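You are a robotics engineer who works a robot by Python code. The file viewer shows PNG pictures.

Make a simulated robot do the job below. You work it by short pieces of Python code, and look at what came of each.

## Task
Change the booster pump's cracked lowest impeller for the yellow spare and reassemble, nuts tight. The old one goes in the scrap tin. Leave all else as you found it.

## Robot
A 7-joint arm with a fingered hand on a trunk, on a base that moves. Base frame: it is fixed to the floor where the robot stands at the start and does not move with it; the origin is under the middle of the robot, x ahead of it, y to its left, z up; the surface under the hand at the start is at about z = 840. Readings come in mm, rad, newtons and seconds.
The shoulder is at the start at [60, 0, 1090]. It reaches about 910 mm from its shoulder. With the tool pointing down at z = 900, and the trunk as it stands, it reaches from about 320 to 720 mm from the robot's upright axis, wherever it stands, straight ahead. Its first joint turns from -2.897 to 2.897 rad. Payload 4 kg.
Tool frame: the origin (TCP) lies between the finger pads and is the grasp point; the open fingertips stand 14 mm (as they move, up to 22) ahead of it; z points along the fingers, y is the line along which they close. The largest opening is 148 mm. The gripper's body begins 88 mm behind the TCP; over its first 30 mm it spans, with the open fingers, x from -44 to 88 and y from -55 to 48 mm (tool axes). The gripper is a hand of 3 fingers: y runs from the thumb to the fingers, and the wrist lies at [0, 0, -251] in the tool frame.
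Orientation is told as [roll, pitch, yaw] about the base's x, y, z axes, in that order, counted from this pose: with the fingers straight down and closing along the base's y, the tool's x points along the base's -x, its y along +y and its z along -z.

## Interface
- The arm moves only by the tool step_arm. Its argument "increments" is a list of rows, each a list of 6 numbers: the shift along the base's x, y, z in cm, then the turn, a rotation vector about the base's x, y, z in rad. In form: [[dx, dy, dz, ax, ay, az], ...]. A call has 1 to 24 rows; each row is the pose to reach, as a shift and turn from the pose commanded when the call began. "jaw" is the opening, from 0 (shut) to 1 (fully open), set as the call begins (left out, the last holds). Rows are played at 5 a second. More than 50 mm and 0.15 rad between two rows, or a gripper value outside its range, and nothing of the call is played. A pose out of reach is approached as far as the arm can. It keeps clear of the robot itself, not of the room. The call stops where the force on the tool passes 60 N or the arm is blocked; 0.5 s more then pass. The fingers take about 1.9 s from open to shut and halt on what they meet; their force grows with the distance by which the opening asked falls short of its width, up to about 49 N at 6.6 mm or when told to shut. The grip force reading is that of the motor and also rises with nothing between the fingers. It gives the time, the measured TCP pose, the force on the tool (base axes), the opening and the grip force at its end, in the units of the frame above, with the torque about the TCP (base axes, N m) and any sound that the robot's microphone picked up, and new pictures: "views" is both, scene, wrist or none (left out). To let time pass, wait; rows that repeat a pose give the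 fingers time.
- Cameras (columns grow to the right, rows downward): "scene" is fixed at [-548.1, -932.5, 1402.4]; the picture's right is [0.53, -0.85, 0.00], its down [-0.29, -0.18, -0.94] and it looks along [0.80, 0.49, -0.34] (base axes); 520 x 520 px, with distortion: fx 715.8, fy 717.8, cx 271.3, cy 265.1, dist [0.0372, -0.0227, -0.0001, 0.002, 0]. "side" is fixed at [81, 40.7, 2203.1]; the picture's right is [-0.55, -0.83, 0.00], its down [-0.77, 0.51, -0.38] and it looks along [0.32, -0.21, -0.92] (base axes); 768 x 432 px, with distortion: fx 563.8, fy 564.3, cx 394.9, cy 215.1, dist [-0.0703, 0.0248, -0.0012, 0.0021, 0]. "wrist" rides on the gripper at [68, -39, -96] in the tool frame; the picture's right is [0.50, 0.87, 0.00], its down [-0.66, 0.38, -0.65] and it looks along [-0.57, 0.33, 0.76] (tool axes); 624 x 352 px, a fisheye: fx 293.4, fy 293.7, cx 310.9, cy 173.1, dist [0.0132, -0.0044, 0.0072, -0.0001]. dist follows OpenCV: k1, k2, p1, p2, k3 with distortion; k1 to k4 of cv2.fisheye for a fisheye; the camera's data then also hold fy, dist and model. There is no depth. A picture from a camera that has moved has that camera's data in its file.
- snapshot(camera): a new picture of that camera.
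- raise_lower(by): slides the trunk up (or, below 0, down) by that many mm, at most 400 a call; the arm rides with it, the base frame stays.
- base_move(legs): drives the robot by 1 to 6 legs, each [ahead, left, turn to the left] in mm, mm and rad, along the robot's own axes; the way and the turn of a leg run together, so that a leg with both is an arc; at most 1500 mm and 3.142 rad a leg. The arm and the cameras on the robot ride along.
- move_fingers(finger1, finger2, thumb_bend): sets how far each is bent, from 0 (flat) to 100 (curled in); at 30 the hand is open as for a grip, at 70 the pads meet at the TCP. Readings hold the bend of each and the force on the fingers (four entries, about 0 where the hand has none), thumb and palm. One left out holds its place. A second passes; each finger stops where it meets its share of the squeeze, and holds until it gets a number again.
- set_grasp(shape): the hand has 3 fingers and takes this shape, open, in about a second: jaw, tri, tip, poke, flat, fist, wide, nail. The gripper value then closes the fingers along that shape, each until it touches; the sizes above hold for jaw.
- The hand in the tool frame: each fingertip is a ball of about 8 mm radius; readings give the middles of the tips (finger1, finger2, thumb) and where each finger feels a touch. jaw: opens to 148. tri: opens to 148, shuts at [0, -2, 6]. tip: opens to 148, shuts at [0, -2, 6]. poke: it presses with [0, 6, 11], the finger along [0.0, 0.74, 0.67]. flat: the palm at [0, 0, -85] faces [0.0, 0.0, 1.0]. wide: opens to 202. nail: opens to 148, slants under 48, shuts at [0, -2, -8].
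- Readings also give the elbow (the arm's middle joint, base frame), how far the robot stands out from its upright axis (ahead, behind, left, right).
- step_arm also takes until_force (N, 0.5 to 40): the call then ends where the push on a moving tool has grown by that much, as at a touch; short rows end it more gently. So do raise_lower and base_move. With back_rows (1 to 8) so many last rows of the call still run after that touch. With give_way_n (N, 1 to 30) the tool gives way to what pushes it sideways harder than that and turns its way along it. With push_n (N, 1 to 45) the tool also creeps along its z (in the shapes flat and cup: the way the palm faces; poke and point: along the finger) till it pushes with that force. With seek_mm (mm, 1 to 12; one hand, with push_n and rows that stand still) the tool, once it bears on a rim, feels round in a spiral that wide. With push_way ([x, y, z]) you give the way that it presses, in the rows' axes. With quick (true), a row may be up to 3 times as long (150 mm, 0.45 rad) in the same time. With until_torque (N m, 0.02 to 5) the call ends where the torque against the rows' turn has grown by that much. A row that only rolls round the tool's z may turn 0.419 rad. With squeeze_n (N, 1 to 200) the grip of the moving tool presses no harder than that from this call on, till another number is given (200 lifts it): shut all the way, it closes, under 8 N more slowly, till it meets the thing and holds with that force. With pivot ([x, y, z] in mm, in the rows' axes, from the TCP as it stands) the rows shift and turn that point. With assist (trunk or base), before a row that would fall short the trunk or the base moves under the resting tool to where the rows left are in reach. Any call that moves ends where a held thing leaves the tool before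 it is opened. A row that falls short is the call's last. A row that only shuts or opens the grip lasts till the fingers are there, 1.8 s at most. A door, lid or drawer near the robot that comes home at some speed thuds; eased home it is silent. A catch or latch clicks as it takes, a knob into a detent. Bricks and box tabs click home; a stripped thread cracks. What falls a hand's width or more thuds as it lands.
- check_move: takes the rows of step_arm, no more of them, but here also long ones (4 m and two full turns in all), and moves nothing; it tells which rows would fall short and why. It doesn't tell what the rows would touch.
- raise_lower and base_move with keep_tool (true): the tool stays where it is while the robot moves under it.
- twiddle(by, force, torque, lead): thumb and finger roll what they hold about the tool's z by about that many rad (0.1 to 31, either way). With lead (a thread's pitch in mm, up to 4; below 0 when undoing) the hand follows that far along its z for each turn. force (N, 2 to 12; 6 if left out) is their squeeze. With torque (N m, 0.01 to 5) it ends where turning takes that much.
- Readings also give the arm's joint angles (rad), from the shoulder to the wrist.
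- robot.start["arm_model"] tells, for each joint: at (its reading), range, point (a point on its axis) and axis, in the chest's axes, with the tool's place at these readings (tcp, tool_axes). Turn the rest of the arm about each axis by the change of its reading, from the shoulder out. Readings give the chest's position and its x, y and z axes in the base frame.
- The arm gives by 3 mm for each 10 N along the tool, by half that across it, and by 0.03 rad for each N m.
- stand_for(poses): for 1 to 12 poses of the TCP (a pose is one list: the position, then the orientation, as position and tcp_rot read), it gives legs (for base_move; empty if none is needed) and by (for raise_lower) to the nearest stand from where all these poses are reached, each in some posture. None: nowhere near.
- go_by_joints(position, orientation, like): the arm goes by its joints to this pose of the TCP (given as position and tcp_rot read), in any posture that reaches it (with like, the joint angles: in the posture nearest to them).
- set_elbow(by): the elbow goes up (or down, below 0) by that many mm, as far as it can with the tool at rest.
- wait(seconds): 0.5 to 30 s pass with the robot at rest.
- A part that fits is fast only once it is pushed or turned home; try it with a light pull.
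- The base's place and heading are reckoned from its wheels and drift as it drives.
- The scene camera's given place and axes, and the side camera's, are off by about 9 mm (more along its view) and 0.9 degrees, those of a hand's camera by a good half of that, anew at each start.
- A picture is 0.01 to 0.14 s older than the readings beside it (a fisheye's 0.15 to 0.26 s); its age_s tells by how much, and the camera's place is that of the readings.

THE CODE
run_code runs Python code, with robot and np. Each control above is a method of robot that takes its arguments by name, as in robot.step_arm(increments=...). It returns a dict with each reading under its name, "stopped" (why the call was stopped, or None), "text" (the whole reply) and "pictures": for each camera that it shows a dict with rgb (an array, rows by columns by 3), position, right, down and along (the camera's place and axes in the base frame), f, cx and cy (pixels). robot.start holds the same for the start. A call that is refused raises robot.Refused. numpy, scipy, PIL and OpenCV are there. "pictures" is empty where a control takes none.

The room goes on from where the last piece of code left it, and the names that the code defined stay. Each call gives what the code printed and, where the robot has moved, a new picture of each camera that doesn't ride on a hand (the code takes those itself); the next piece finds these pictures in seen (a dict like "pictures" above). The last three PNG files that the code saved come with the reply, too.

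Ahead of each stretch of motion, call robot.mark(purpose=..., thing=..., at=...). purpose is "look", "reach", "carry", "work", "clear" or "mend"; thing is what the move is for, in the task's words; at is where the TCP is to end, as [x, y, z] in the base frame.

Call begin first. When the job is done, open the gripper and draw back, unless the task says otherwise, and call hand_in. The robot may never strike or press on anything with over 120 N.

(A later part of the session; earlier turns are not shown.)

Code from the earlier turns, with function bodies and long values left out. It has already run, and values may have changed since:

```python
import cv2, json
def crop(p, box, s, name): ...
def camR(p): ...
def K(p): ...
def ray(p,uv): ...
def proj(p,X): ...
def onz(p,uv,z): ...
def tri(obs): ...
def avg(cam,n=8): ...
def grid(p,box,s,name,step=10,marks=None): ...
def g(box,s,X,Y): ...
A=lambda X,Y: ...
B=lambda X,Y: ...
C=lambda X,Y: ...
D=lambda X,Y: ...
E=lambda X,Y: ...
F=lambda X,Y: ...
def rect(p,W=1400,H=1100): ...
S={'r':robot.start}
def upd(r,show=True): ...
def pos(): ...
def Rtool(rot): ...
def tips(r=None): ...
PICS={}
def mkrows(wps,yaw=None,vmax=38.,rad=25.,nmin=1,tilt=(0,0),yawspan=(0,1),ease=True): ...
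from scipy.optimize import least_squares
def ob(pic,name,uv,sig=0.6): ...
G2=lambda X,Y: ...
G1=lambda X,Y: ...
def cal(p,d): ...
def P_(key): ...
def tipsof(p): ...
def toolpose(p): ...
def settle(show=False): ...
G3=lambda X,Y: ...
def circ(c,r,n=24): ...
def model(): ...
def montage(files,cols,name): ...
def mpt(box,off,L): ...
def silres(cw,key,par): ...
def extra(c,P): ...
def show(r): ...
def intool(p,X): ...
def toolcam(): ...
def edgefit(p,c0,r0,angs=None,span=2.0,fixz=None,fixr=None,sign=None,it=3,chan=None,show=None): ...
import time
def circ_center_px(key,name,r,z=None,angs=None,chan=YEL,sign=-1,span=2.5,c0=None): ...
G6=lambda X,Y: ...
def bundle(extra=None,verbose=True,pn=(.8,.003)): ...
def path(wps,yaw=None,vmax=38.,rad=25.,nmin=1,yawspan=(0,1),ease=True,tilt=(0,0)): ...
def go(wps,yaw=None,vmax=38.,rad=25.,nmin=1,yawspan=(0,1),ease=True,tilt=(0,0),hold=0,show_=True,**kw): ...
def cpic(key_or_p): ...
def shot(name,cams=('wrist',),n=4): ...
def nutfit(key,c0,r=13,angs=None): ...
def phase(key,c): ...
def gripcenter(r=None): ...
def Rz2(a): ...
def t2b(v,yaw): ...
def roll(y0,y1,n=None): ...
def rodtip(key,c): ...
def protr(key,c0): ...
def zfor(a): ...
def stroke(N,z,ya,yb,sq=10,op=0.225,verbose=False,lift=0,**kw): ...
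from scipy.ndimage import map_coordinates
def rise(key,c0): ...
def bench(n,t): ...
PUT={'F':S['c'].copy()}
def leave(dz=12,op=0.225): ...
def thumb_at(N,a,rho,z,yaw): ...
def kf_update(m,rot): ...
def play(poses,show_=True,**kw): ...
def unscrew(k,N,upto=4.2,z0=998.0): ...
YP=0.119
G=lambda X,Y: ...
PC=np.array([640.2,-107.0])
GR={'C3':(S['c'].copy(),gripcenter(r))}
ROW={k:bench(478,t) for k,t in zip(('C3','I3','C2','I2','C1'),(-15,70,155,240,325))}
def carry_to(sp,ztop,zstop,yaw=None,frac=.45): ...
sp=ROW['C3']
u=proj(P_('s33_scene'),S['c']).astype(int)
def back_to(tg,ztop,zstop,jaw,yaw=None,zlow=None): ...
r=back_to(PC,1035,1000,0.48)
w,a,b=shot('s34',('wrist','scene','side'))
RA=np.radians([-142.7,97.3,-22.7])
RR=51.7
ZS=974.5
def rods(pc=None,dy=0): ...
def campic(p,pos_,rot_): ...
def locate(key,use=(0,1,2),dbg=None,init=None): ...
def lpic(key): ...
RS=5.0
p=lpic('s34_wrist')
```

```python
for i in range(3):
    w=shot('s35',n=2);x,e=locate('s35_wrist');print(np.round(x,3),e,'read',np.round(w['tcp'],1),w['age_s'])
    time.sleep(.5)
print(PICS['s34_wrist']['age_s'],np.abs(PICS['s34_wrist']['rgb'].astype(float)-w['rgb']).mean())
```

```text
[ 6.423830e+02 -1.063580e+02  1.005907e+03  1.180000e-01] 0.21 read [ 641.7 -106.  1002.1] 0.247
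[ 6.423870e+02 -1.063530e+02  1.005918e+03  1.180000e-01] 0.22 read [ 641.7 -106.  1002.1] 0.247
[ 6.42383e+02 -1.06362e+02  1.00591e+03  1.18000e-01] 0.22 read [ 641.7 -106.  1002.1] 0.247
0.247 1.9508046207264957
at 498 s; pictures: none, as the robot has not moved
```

```python
def rest(show_=False):
    r=upd(robot.wait(seconds=0.5),show_)
    if np.linalg.norm(r['force'])<3: kf_update(r['position'],r['tcp_rot'])
    return r
r=rest(True)
w=shot('s35',n=3);x,e=locate('s35_wrist');print(np.round(x,3),e,'read',np.round(w['tcp'],1),'cmd',np.round(S['c'],1))
p=lpic('s35_wrist')
for z in (968,970,972): c=edgefit(p,[*PC,z],8.1,angs=np.arange(120,320,8),fixz=z,chan=[1,1,0],sign=-1,span=1.5);print('hub',z,np.round(c[0],1),round(c[1],2))
```

```text
t 498.0 pos [641.0, -105.6, 1000.7] rot [-0.001, -0.001, 0.117] F [0.2, 0.1, 0.4] M [-0.03, 0.0, 0.01] w 70.4 gf 0.0 stop None
[ 6.422860e+02 -1.063290e+02  1.000649e+03  1.180000e-01] 0.18 read [ 642.2 -106.3 1002.9] cmd [ 640.3 -106.9 1000.5]
hub 968 [ 640.8 -106.3  968. ] 8.03
hub 970 [ 639.8 -107.1  970. ] 7.9
hub 972 [ 638.9 -107.7  972. ] 7.98
at 498 s; pictures: scene, side
```

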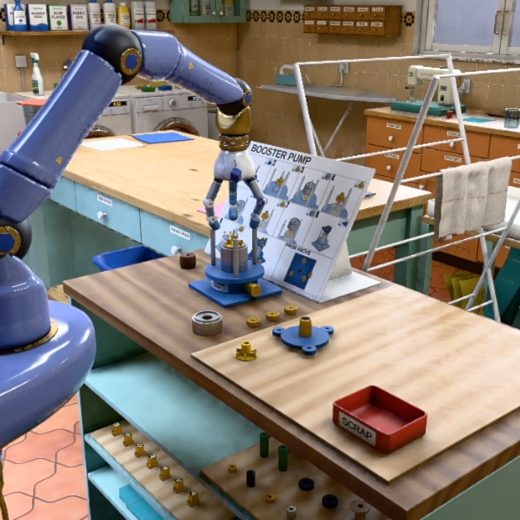

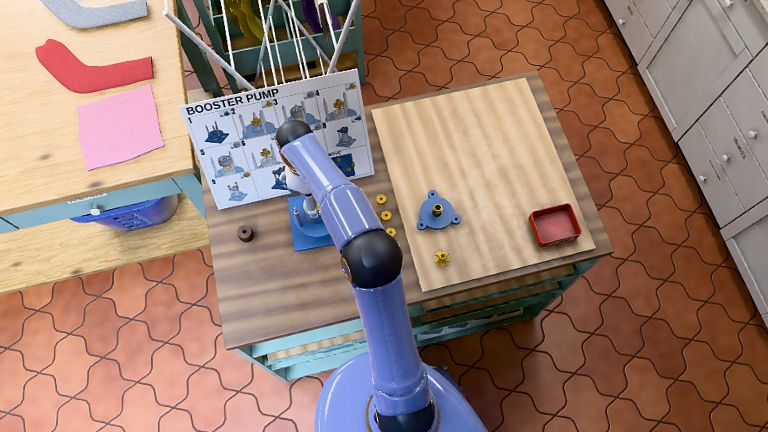

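```python
def pick(xy,z,jaw,sq,yaw=None,n=4,vmax=10):
    yaw=YP if yaw is None else yaw
    go([[*xy,z]],yaw=yaw,vmax=vmax,nmin=5,jaw=jaw)
    r=play([(*xy,z,yaw)]*n,jaw=0,squeeze_n=sq);print(r['finger forces'],np.round(gripcenter(r)[0],1),round(gripcenter(r)[1],1));return r
r=pick(PC-[.4,.1],970,0.19,8)
w=shot('s36');print(locate('s36_wrist'));GR['I3']=(S['c'].copy(),gripcenter(r))
robot.mark(purpose='carry',thing='top impeller',at=[*ROW['I3'],866])
c=S['c'].copy()
r=play([(*c[:2],970+d,YP) for d in (2,5,10,15,20,25,30,35,40,45)],until_force=6);show(r)
rest();w2,a=shot('s37',('wrist','scene'))
grid(w,(230,90,400,240),5,'t1.png',10);grid(w2,(230,90,400,240),5,'t2.png',10);montage(['t1.png','t2.png'],2,'a.png')
grid(a,(195,195,275,285),11,'b.png',10)
```

```text
t 499.5 pos [639.8, -106.4, 972.8] rot [-0.001, -0.001, 0.117] F [-0.1, -0.1, -0.4] M [0.02, -0.04, 0.0] w 29.7 gf 8.5 stop None
t 500.9 pos [640.6, -106.9, 970.7] rot [-0.001, -0.001, 0.117] F [0.4, 0.0, 0.4] M [-0.02, -0.02, -0.01] w 12.2 gf 8.1 stop None
[6.9, 6.8, 0.1, 0.0, 8.5, 0.0] [ 0.7 -0.9] 13.8
(array([ 6.40511953e+02, -1.05978951e+02,  9.69984186e+02,  1.18194058e-01]), 0.24)
t 503.4 pos [641.1, -108.4, 1016.1] rot [-0.001, -0.001, 0.117] F [1.0, 0.3, 0.4] M [0.0, 0.02, -0.01] w 13.5 gf 7.2 stop None
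{'fingertips': [[11.9, 7.1, 6.6], [-10.8, 6.7, 5.0], [0.1, -15.8, 5.4]], 'bend': [67.0, 68.0, 66.0], 'finger forces': [5.9, 4.9, 0.0, 0.1, 7.0, 0.1]}
['touch: [[9.0, 1.7, 5.5], [-6.5, 3.7, 5.2], [-0.9, -10.7, 6.7]]', "joints allow a turn about the tool's z of: [5.411, -1.745]"]
at 504 s; pictures: scene, side, a.png, b.png
```

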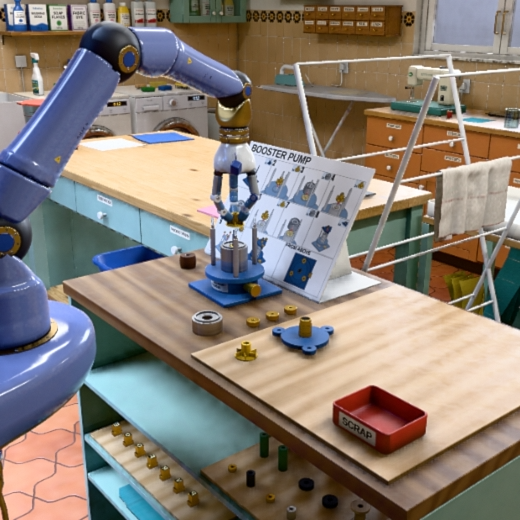

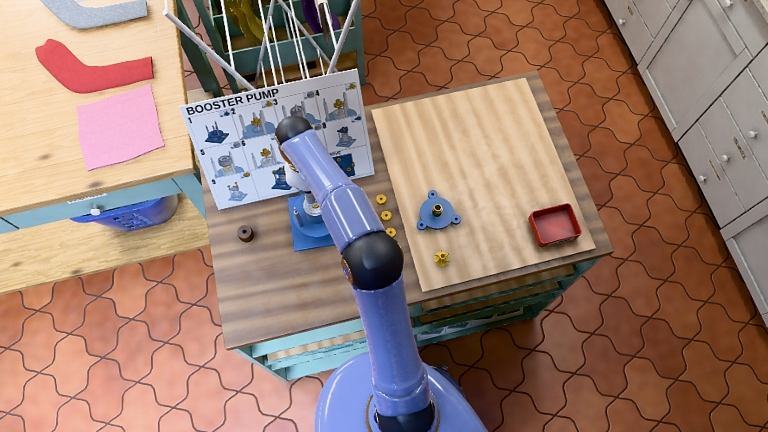

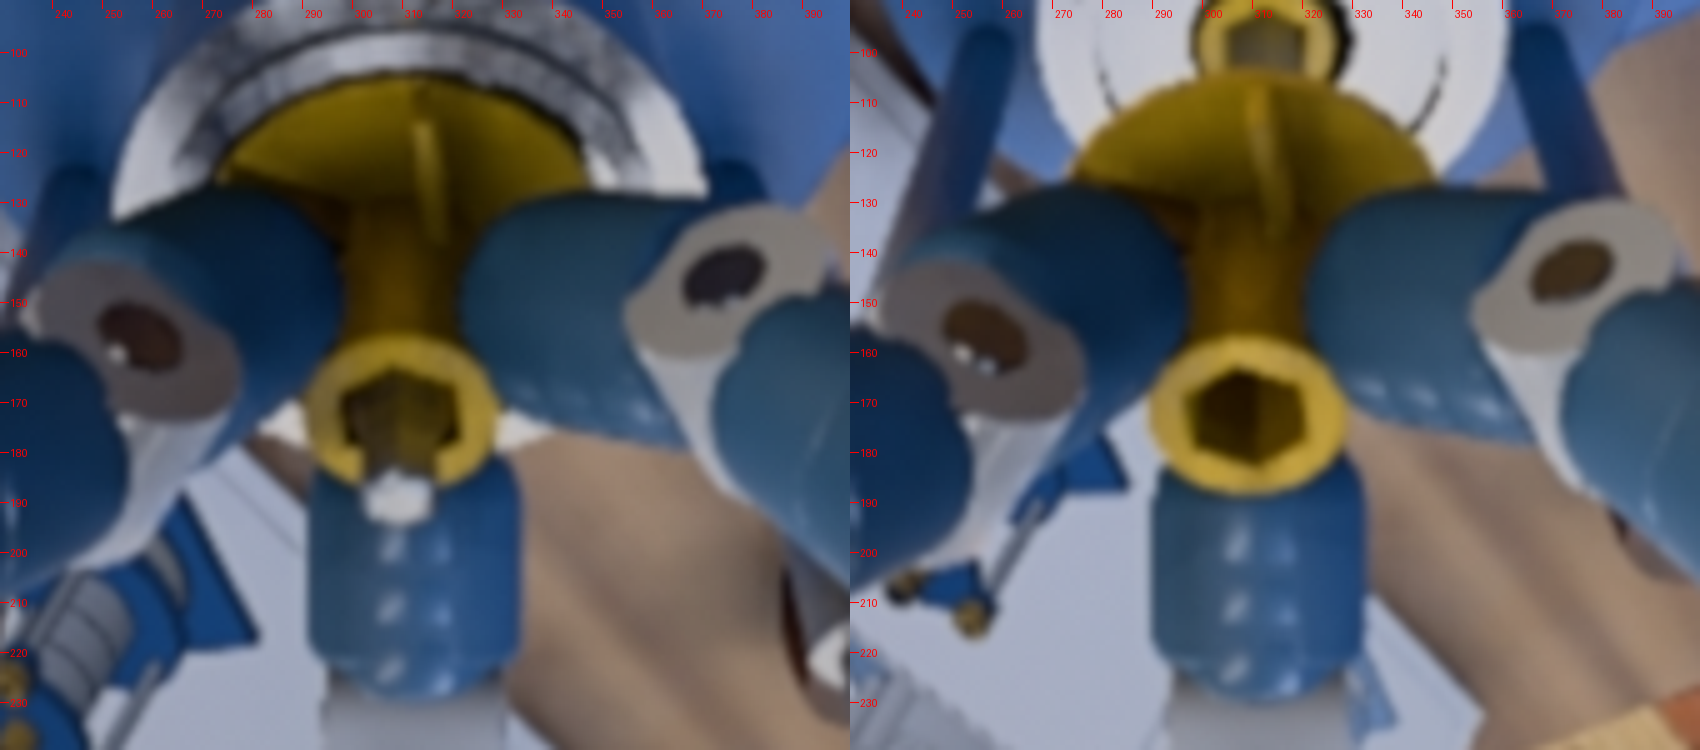

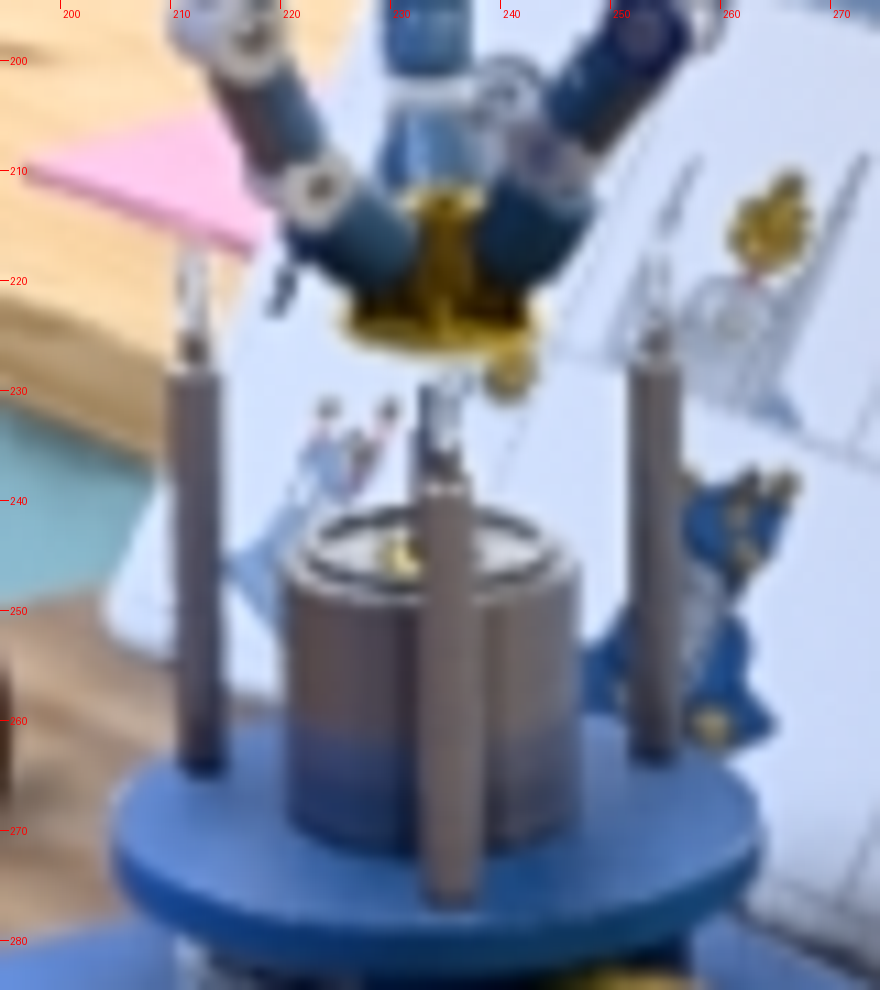

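```python
def carry_down(sp,ztop,zend,yaw=None,**kw):
    c=S['c'].copy();sp=np.array(sp);d=sp-c[:2];L=np.linalg.norm(d);yaw=YP if yaw is None else yaw
    q=path([[*c[:2],ztop],[*(c[:2]+d*min(1,max(.45,115/L))),ztop],[*sp,min(ztop,zend+80)],[*sp,zend+7]],yaw=yaw,rad=[16,45,40],yawspan=(.2,.85))
    return play(q+[(*sp,zend+2.5,yaw),(*sp,zend,yaw)],**kw)
r=carry_down(ROW['I3'],1046,866.5);PUT['I3']=S['c'].copy()
w,a=shot('s38',('wrist','scene'))
u=proj(P_('s38_scene'),S['c']).astype(int);grid(a,(u[0]-40,u[1]-25,u[0]+40,u[1]+35),10,'t1.png',10)
grid(w,(230,90,400,240),4,'t2.png',10);montage(['t1.png','t2.png'],2,'a.png')
```

```text
t 506.8 pos [471.6, -94.1, 867.0] rot [-0.001, -0.001, 0.117] F [0.2, -0.5, -0.4] M [-0.01, 0.02, 0.0] w 12.1 gf 8.1 stop None
at 507 s; pictures: scene, side, a.png
```

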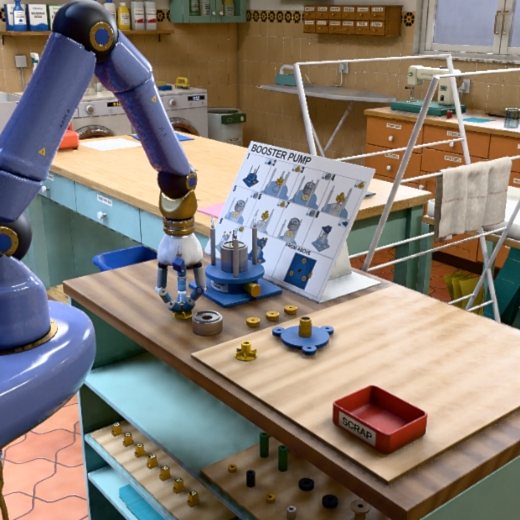

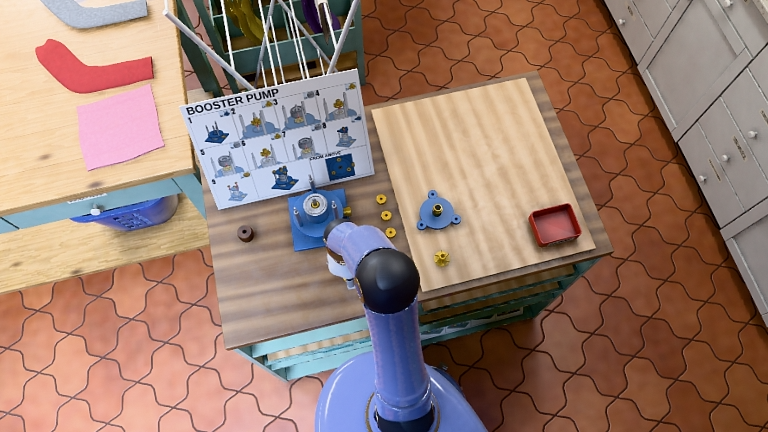

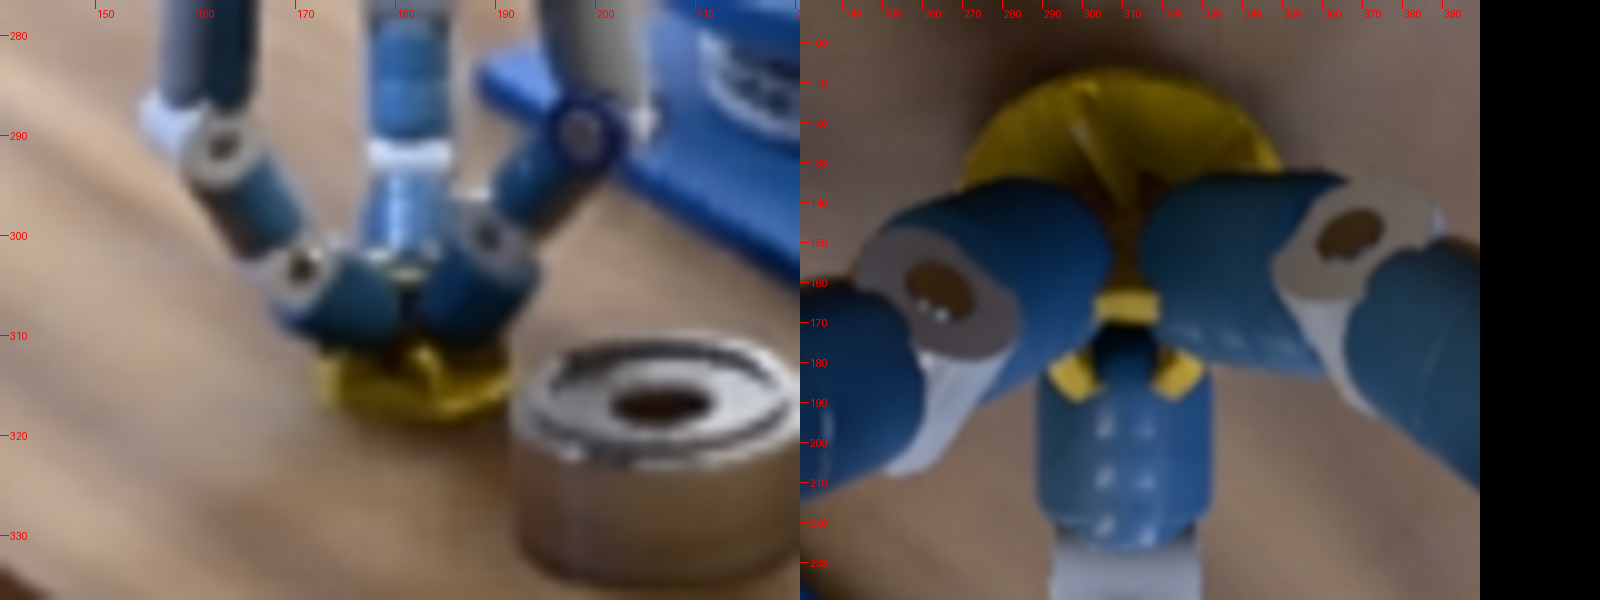

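```python
robot.mark(purpose='reach',thing='middle stage casing',at=[*PC,939])
r=back_to(PC,1035,985,0.48)
w,a,b=shot('s39',('wrist','scene','side'));print(locate('s39_wrist'))
grid(w,(190,0,430,240),4,'t1.png',10)
u=proj(P_('s39_scene'),PUT['I3']).astype(int);grid(a,(u[0]-30,u[1]-25,u[0]+50,u[1]+35),10,'t2.png',10);montage(['t1.png','t2.png'],2,'a.png')
```

```text
t 511.0 pos [641.1, -105.5, 986.0] rot [0.0, 0.0, 0.117] F [0.4, 0.6, -0.4] M [0.0, -0.02, -0.02] w 71.1 gf 0.0 stop None
(array([ 6.42334544e+02, -1.04556735e+02,  9.81800641e+02,  1.17014440e-01]), 0.23)
at 511 s; pictures: scene, side, a.png
```

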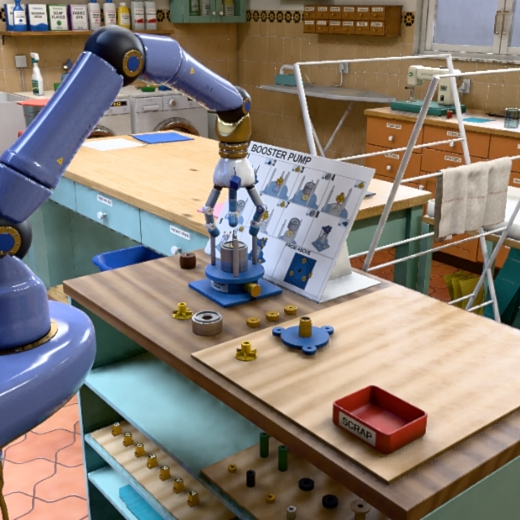

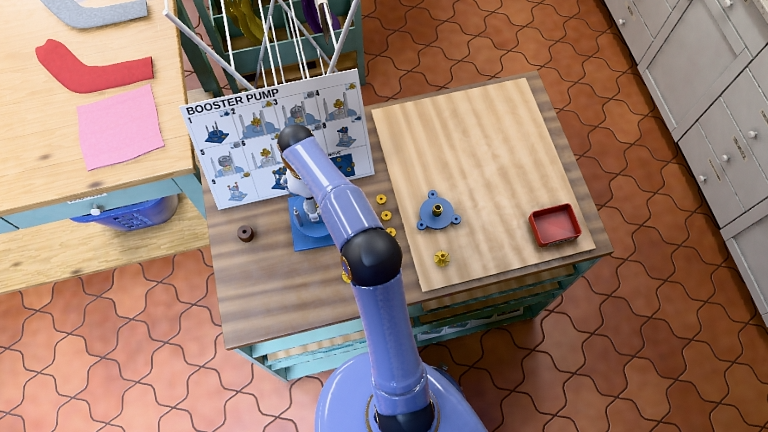

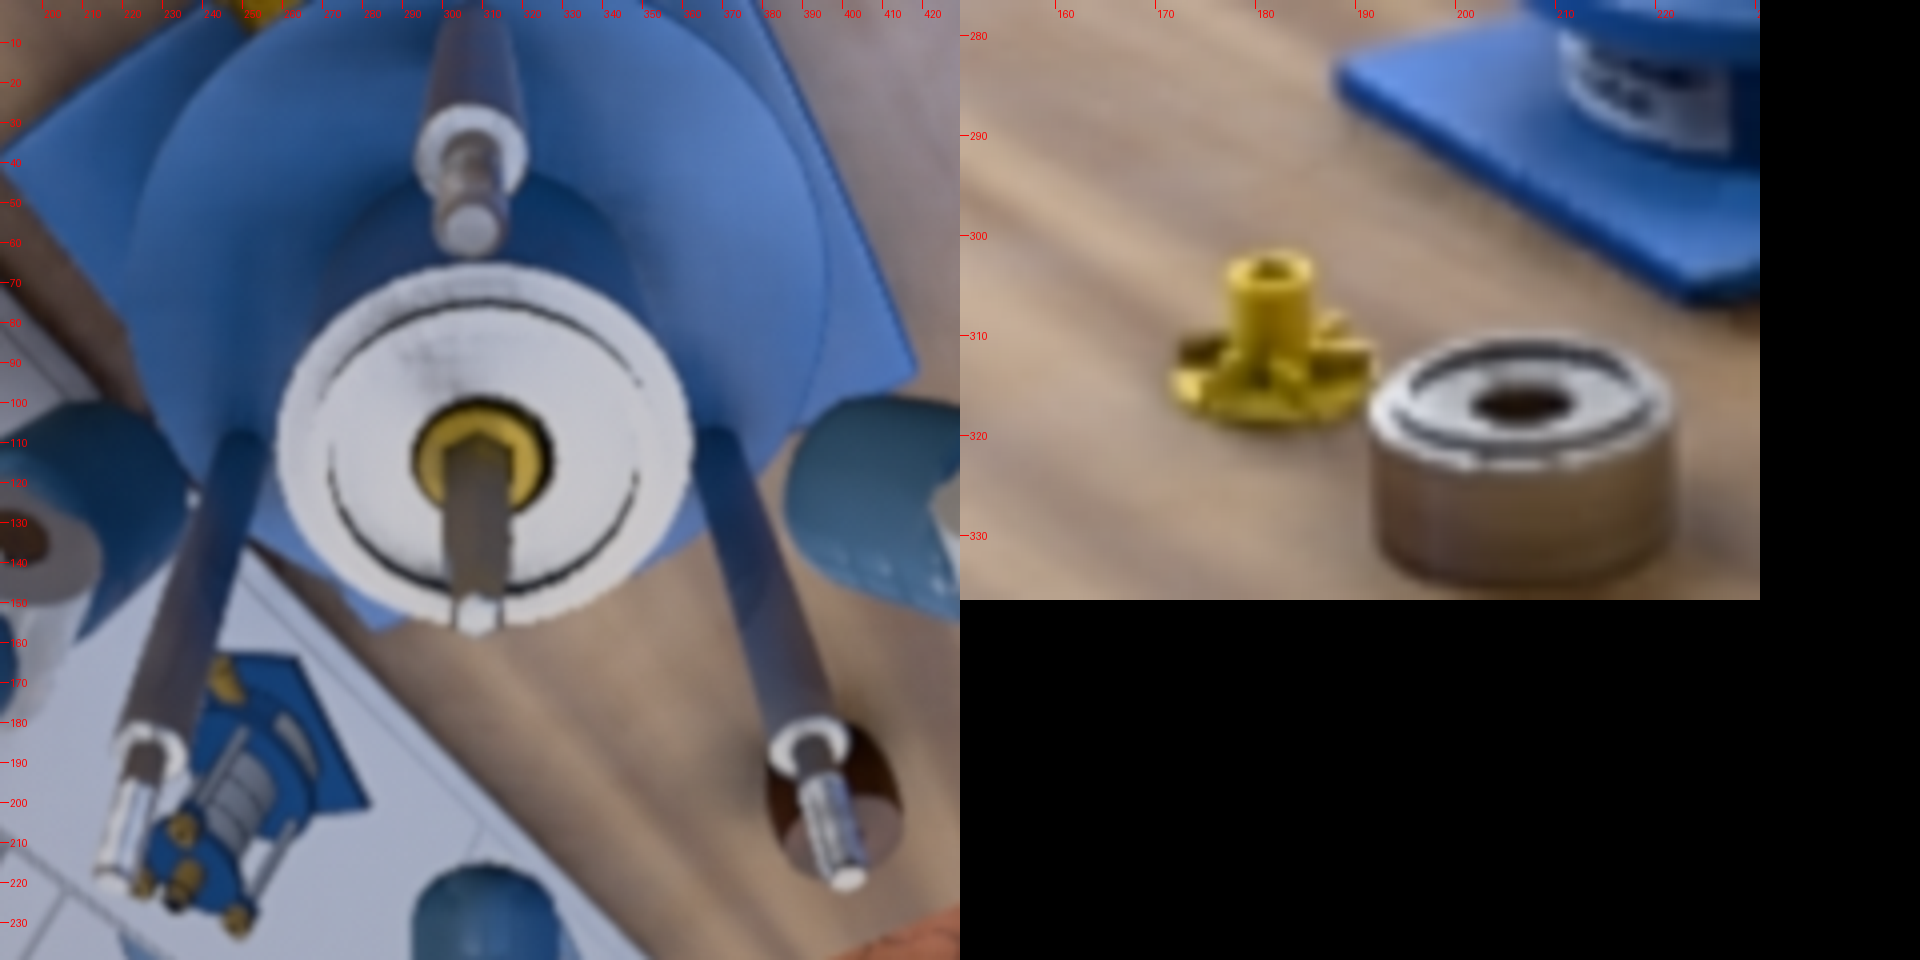

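```python
r=pick(PC-[.5,.4],939,None or 0.48,8)
w=shot('s40');print(locate('s40_wrist'));GR['C2']=(S['c'].copy(),gripcenter(r))
robot.mark(purpose='carry',thing='middle stage casing',at=[*ROW['C2'],860])
c=S['c'].copy()
r=play([(*c[:2],939+d,YP) for d in (2,5,10,15,20,25,30)],until_force=7);show(r)
assert r['stopped'] is None
w2,a=shot('s41',('wrist','scene'))
grid(w,(190,20,430,260),3.5,'t1.png',10);grid(a,(195,205,275,285),10.5,'t2.png',10);montage(['t1.png','t2.png'],2,'a.png')
```

```text
t 512.7 pos [639.9, -108.1, 938.0] rot [-0.001, 0.0, 0.117] F [0.7, 0.8, 0.3] M [0.0, -0.03, 0.01] w 71.1 gf 0.1 stop None
t 514.5 pos [639.9, -108.0, 937.8] rot [-0.001, -0.001, 0.117] F [0.0, 0.5, 0.4] M [0.0, -0.02, -0.02] w 53.7 gf 7.7 stop None
[7.3, 6.9, 0.1, 0.0, 6.4, 0.0] [1.3 0.4] 34.2
(array([ 6.39987158e+02, -1.07768612e+02,  9.37859513e+02,  1.18208234e-01]), 0.22)
t 516.3 pos [640.4, -107.3, 968.0] rot [-0.001, -0.001, 0.117] F [0.3, -1.1, -1.5] M [0.01, -0.01, 0.0] w 53.4 gf 7.8 stop None
{'fingertips': [[31.2, 17.5, 6.1], [-28.7, 16.9, 5.8], [-0.4, -33.3, 5.2]], 'bend': [55.0, 56.0, 56.0], 'finger forces': [6.9, 6.9, 0.0, 0.0, 6.0, 0.1]}
['touch: [[27.0, 15.0, 5.8], [-23.8, 14.3, 5.9], [0.0, -28.0, 5.2]]', "joints allow a turn about the tool's z of: [5.411, -1.745]"]
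at 516 s; pictures: scene, side, a.png
```

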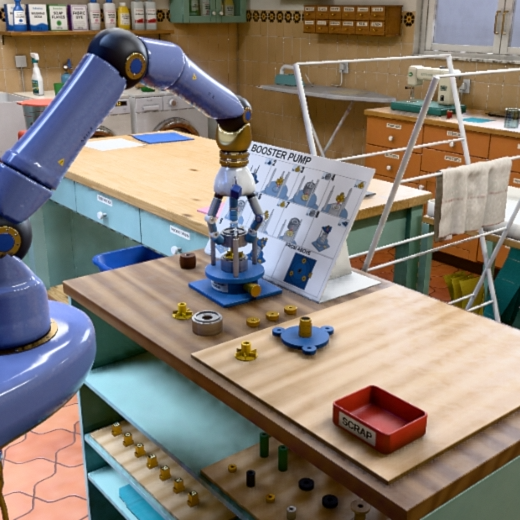

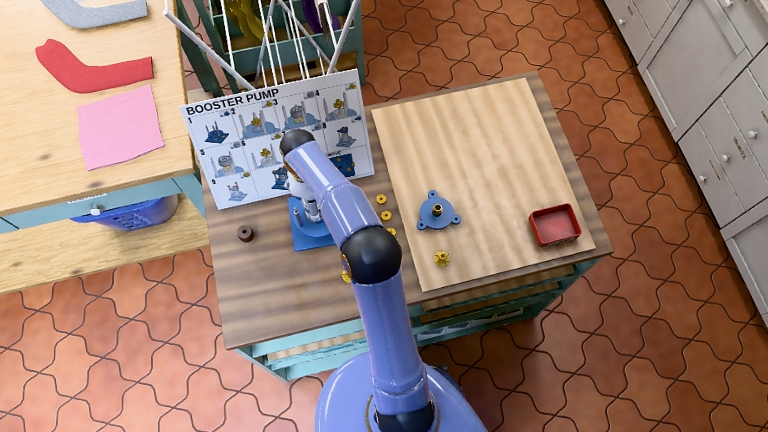

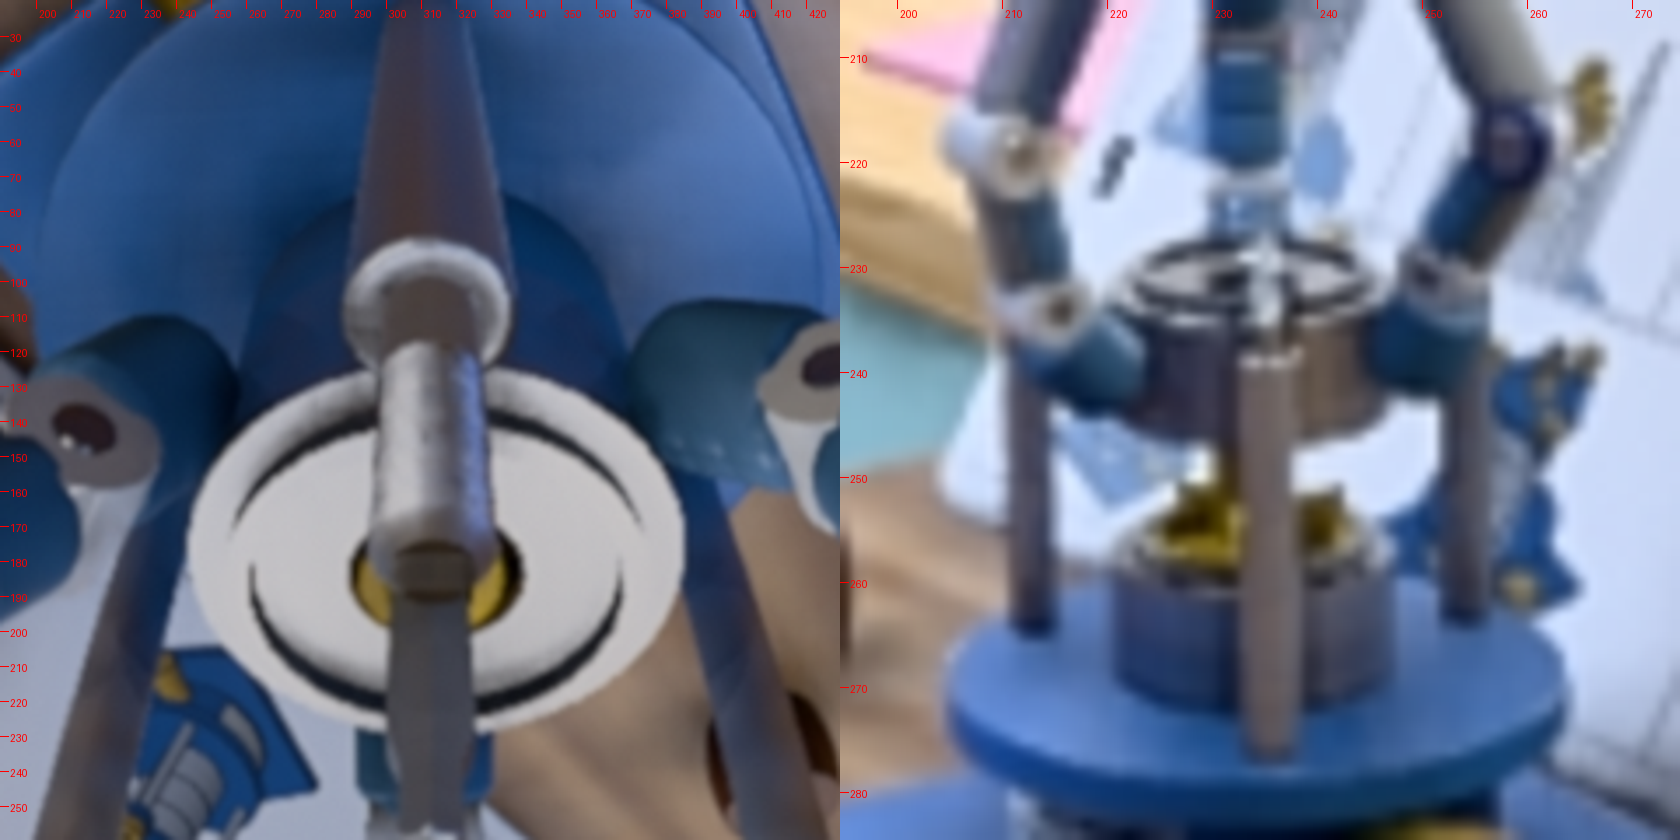

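```python
r=carry_down(ROW['C2'],1048,860.5);PUT['C2']=S['c'].copy()
robot.mark(purpose='reach',thing='middle impeller',at=[*PC,944])
r=back_to(PC,1035,990,0.48)
w,a,b=shot('s42',('wrist','scene','side'))
grid(w,(190,0,430,240),4,'a.png',10)
```

```text
t 519.5 pos [501.5, -16.3, 860.3] rot [-0.001, -0.001, 0.117] F [-1.1, 0.5, -1.9] M [0.01, -0.01, -0.03] w 53.0 gf 7.7 stop None
t 523.2 pos [640.4, -110.9, 989.9] rot [0.0, 0.0, 0.117] F [-0.8, -0.3, 0.8] M [0.01, -0.02, 0.0] w 70.6 gf 0.2 stop None
at 523 s; pictures: scene, side, a.png
```

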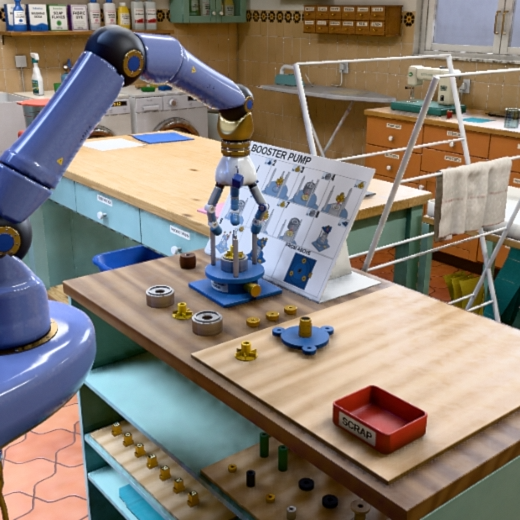

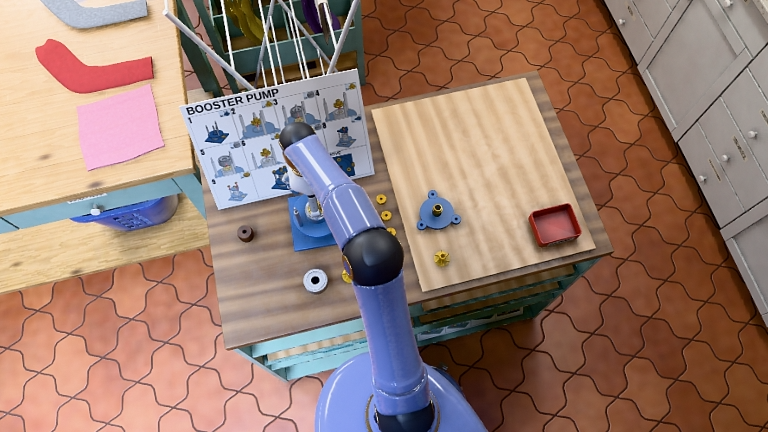

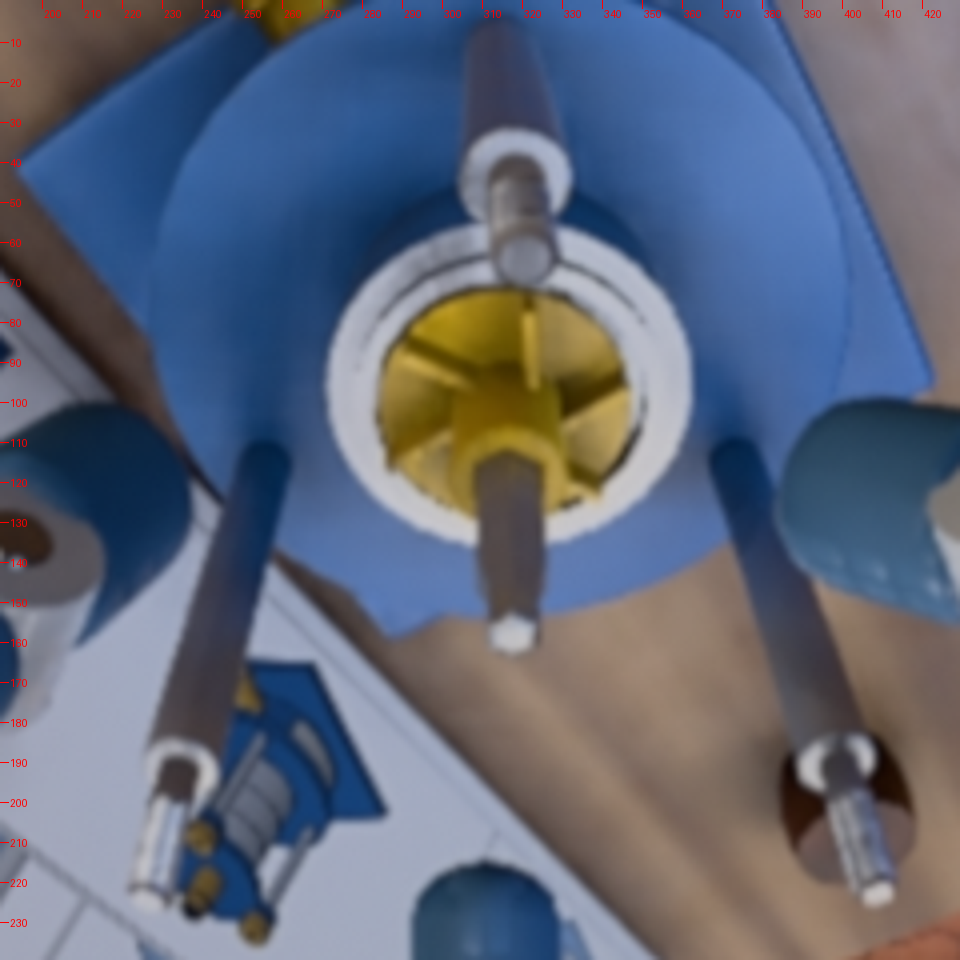

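```python
r=pick(PC-[.2,-.2],944,0.18,4,n=6)
w=shot('s43');print(locate('s43_wrist'));GR['I2']=(S['c'].copy(),gripcenter(r))
assert min(r['finger forces'][i] for i in (0,1,4))>1.5
robot.mark(purpose='carry',thing='middle impeller',at=[*ROW['I2'],866])
c=S['c'].copy()
r=play([(*c[:2],944+d,YP) for d in (2,5,*range(10,71,5))],until_force=6);show(r)
w2,a=shot('s44',('wrist','scene'))
grid(w,(230,90,400,240),5,'t1.png',10);grid(w2,(230,90,400,240),5,'t2.png',10);montage(['t1.png','t2.png'],2,'a.png')
grid(a,(195,195,275,285),11,'b.png',10)
```

```text
t 524.8 pos [641.4, -107.9, 943.3] rot [-0.001, -0.001, 0.117] F [-0.1, 0.2, 0.2] M [0.0, 0.03, 0.01] w 25.4 gf 0.0 stop None
t 526.8 pos [640.7, -107.3, 945.2] rot [0.0, -0.001, 0.117] F [-1.5, 2.8, -0.8] M [-0.01, 0.02, 0.02] w 14.1 gf 3.7 stop None
[4.9, 3.4, 0.1, 0.0, 2.4, 0.1] [ 0.9 -0.1] 14.6
(array([ 6.41464047e+02, -1.07699194e+02,  9.44536707e+02,  1.15878151e-01]), 0.15)
t 530.3 pos [639.4, -107.7, 1014.1] rot [-0.001, -0.001, 0.117] F [-0.5, -0.1, 0.4] M [-0.01, 0.04, 0.02] w 13.1 gf 4.4 stop None
{'fingertips': [[13.4, 7.5, 5.8], [-12.0, 6.7, 6.1], [-0.6, -14.7, 6.5]], 'bend': [66.0, 67.0, 66.0], 'finger forces': [4.3, 3.6, 0.1, 0.0, 3.4, 0.0]}
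['touch: [[7.7, 3.7, 5.4], [-6.7, 4.3, 5.7], [1.0, -9.0, 5.1]]', "joints allow a turn about the tool's z of: [5.411, -1.745]"]
at 530 s; pictures: scene, side, a.png, b.png
```

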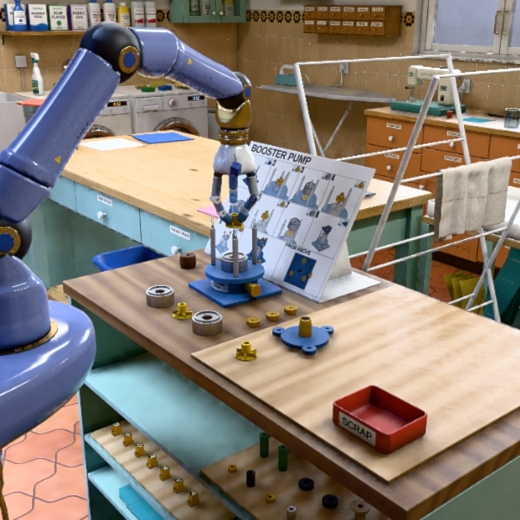

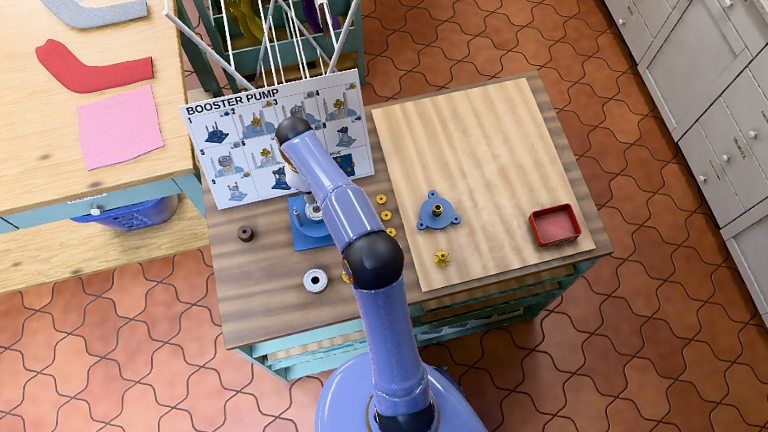

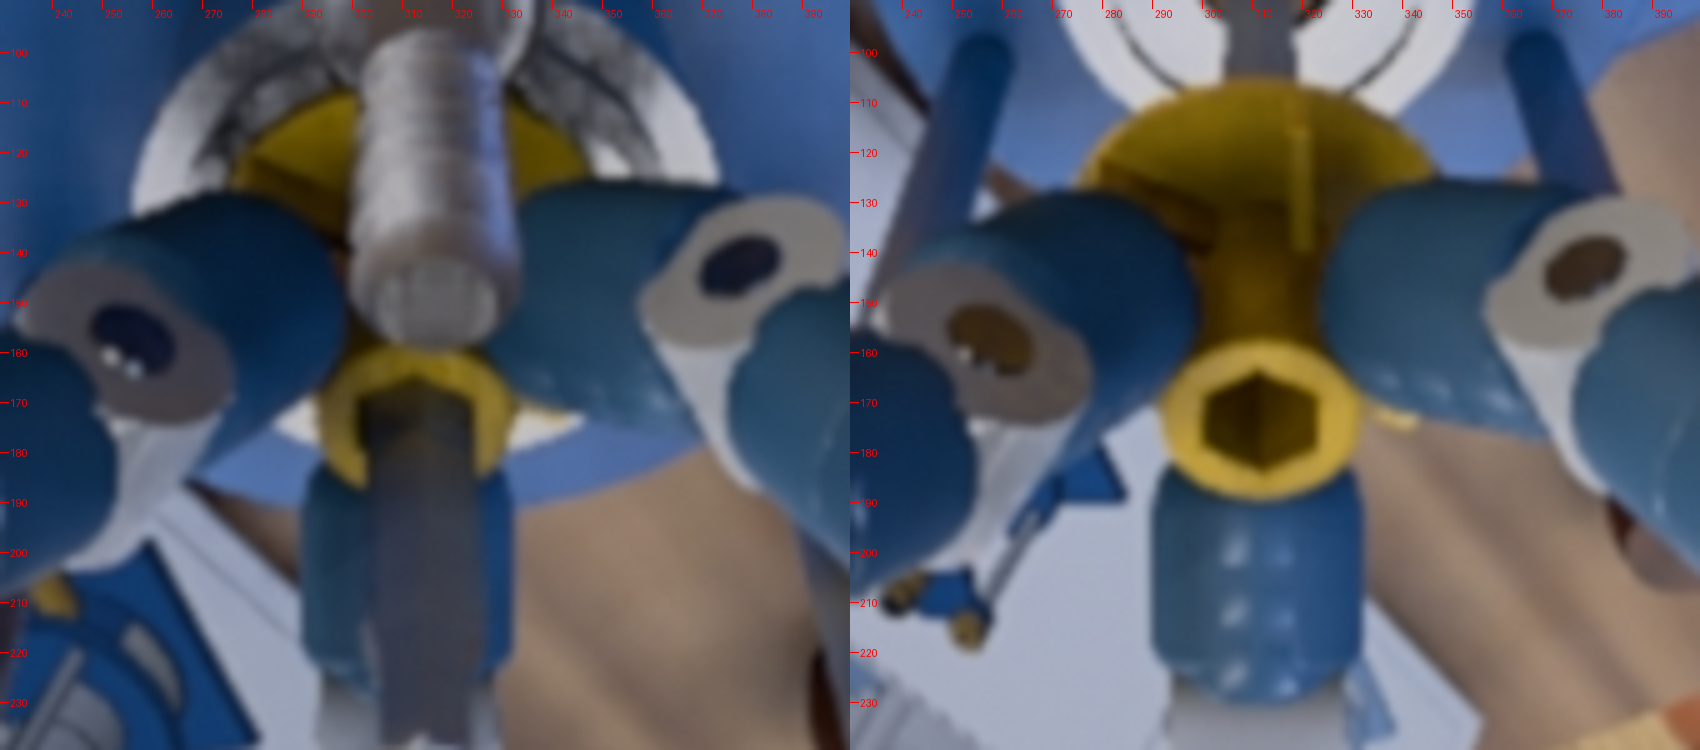

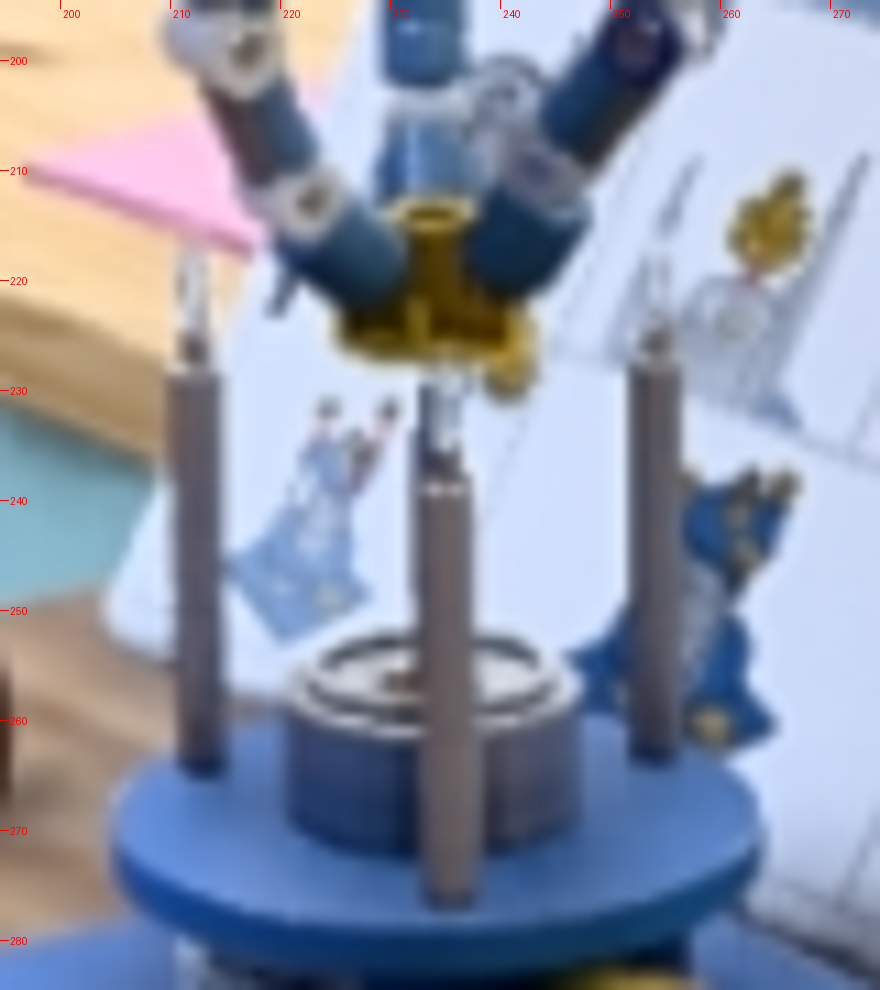

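```python
r=carry_down(ROW['I2'],1048,866.5);PUT['I2']=S['c'].copy()
robot.mark(purpose='reach',thing='bottom stage casing',at=[*PC,913])
r=back_to(PC,1035,960,0.48)
rest();w,a,b=shot('s45',('wrist','scene','side'));print(locate('s45_wrist'))
grid(w,(190,0,430,280),3.5,'t1.png',10);grid(a,(190,160,280,280),8,'t2.png',10);montage(['t1.png','t2.png'],2,'a.png')
```

```text
t 533.3 pos [530.4, 64.5, 867.3] rot [-0.001, -0.001, 0.117] F [-0.2, -0.8, -0.2] M [0.02, 0.0, 0.01] w 13.3 gf 4.0 stop None
t 537.6 pos [639.5, -110.1, 960.3] rot [0.0, -0.001, 0.117] F [-0.6, -0.9, 0.1] M [-0.01, -0.02, 0.01] w 70.6 gf 0.1 stop None
(array([ 6.39551205e+02, -1.09825691e+02,  9.60244056e+02,  1.18214961e-01]), 0.2)
at 538 s; pictures: scene, side, a.png
```

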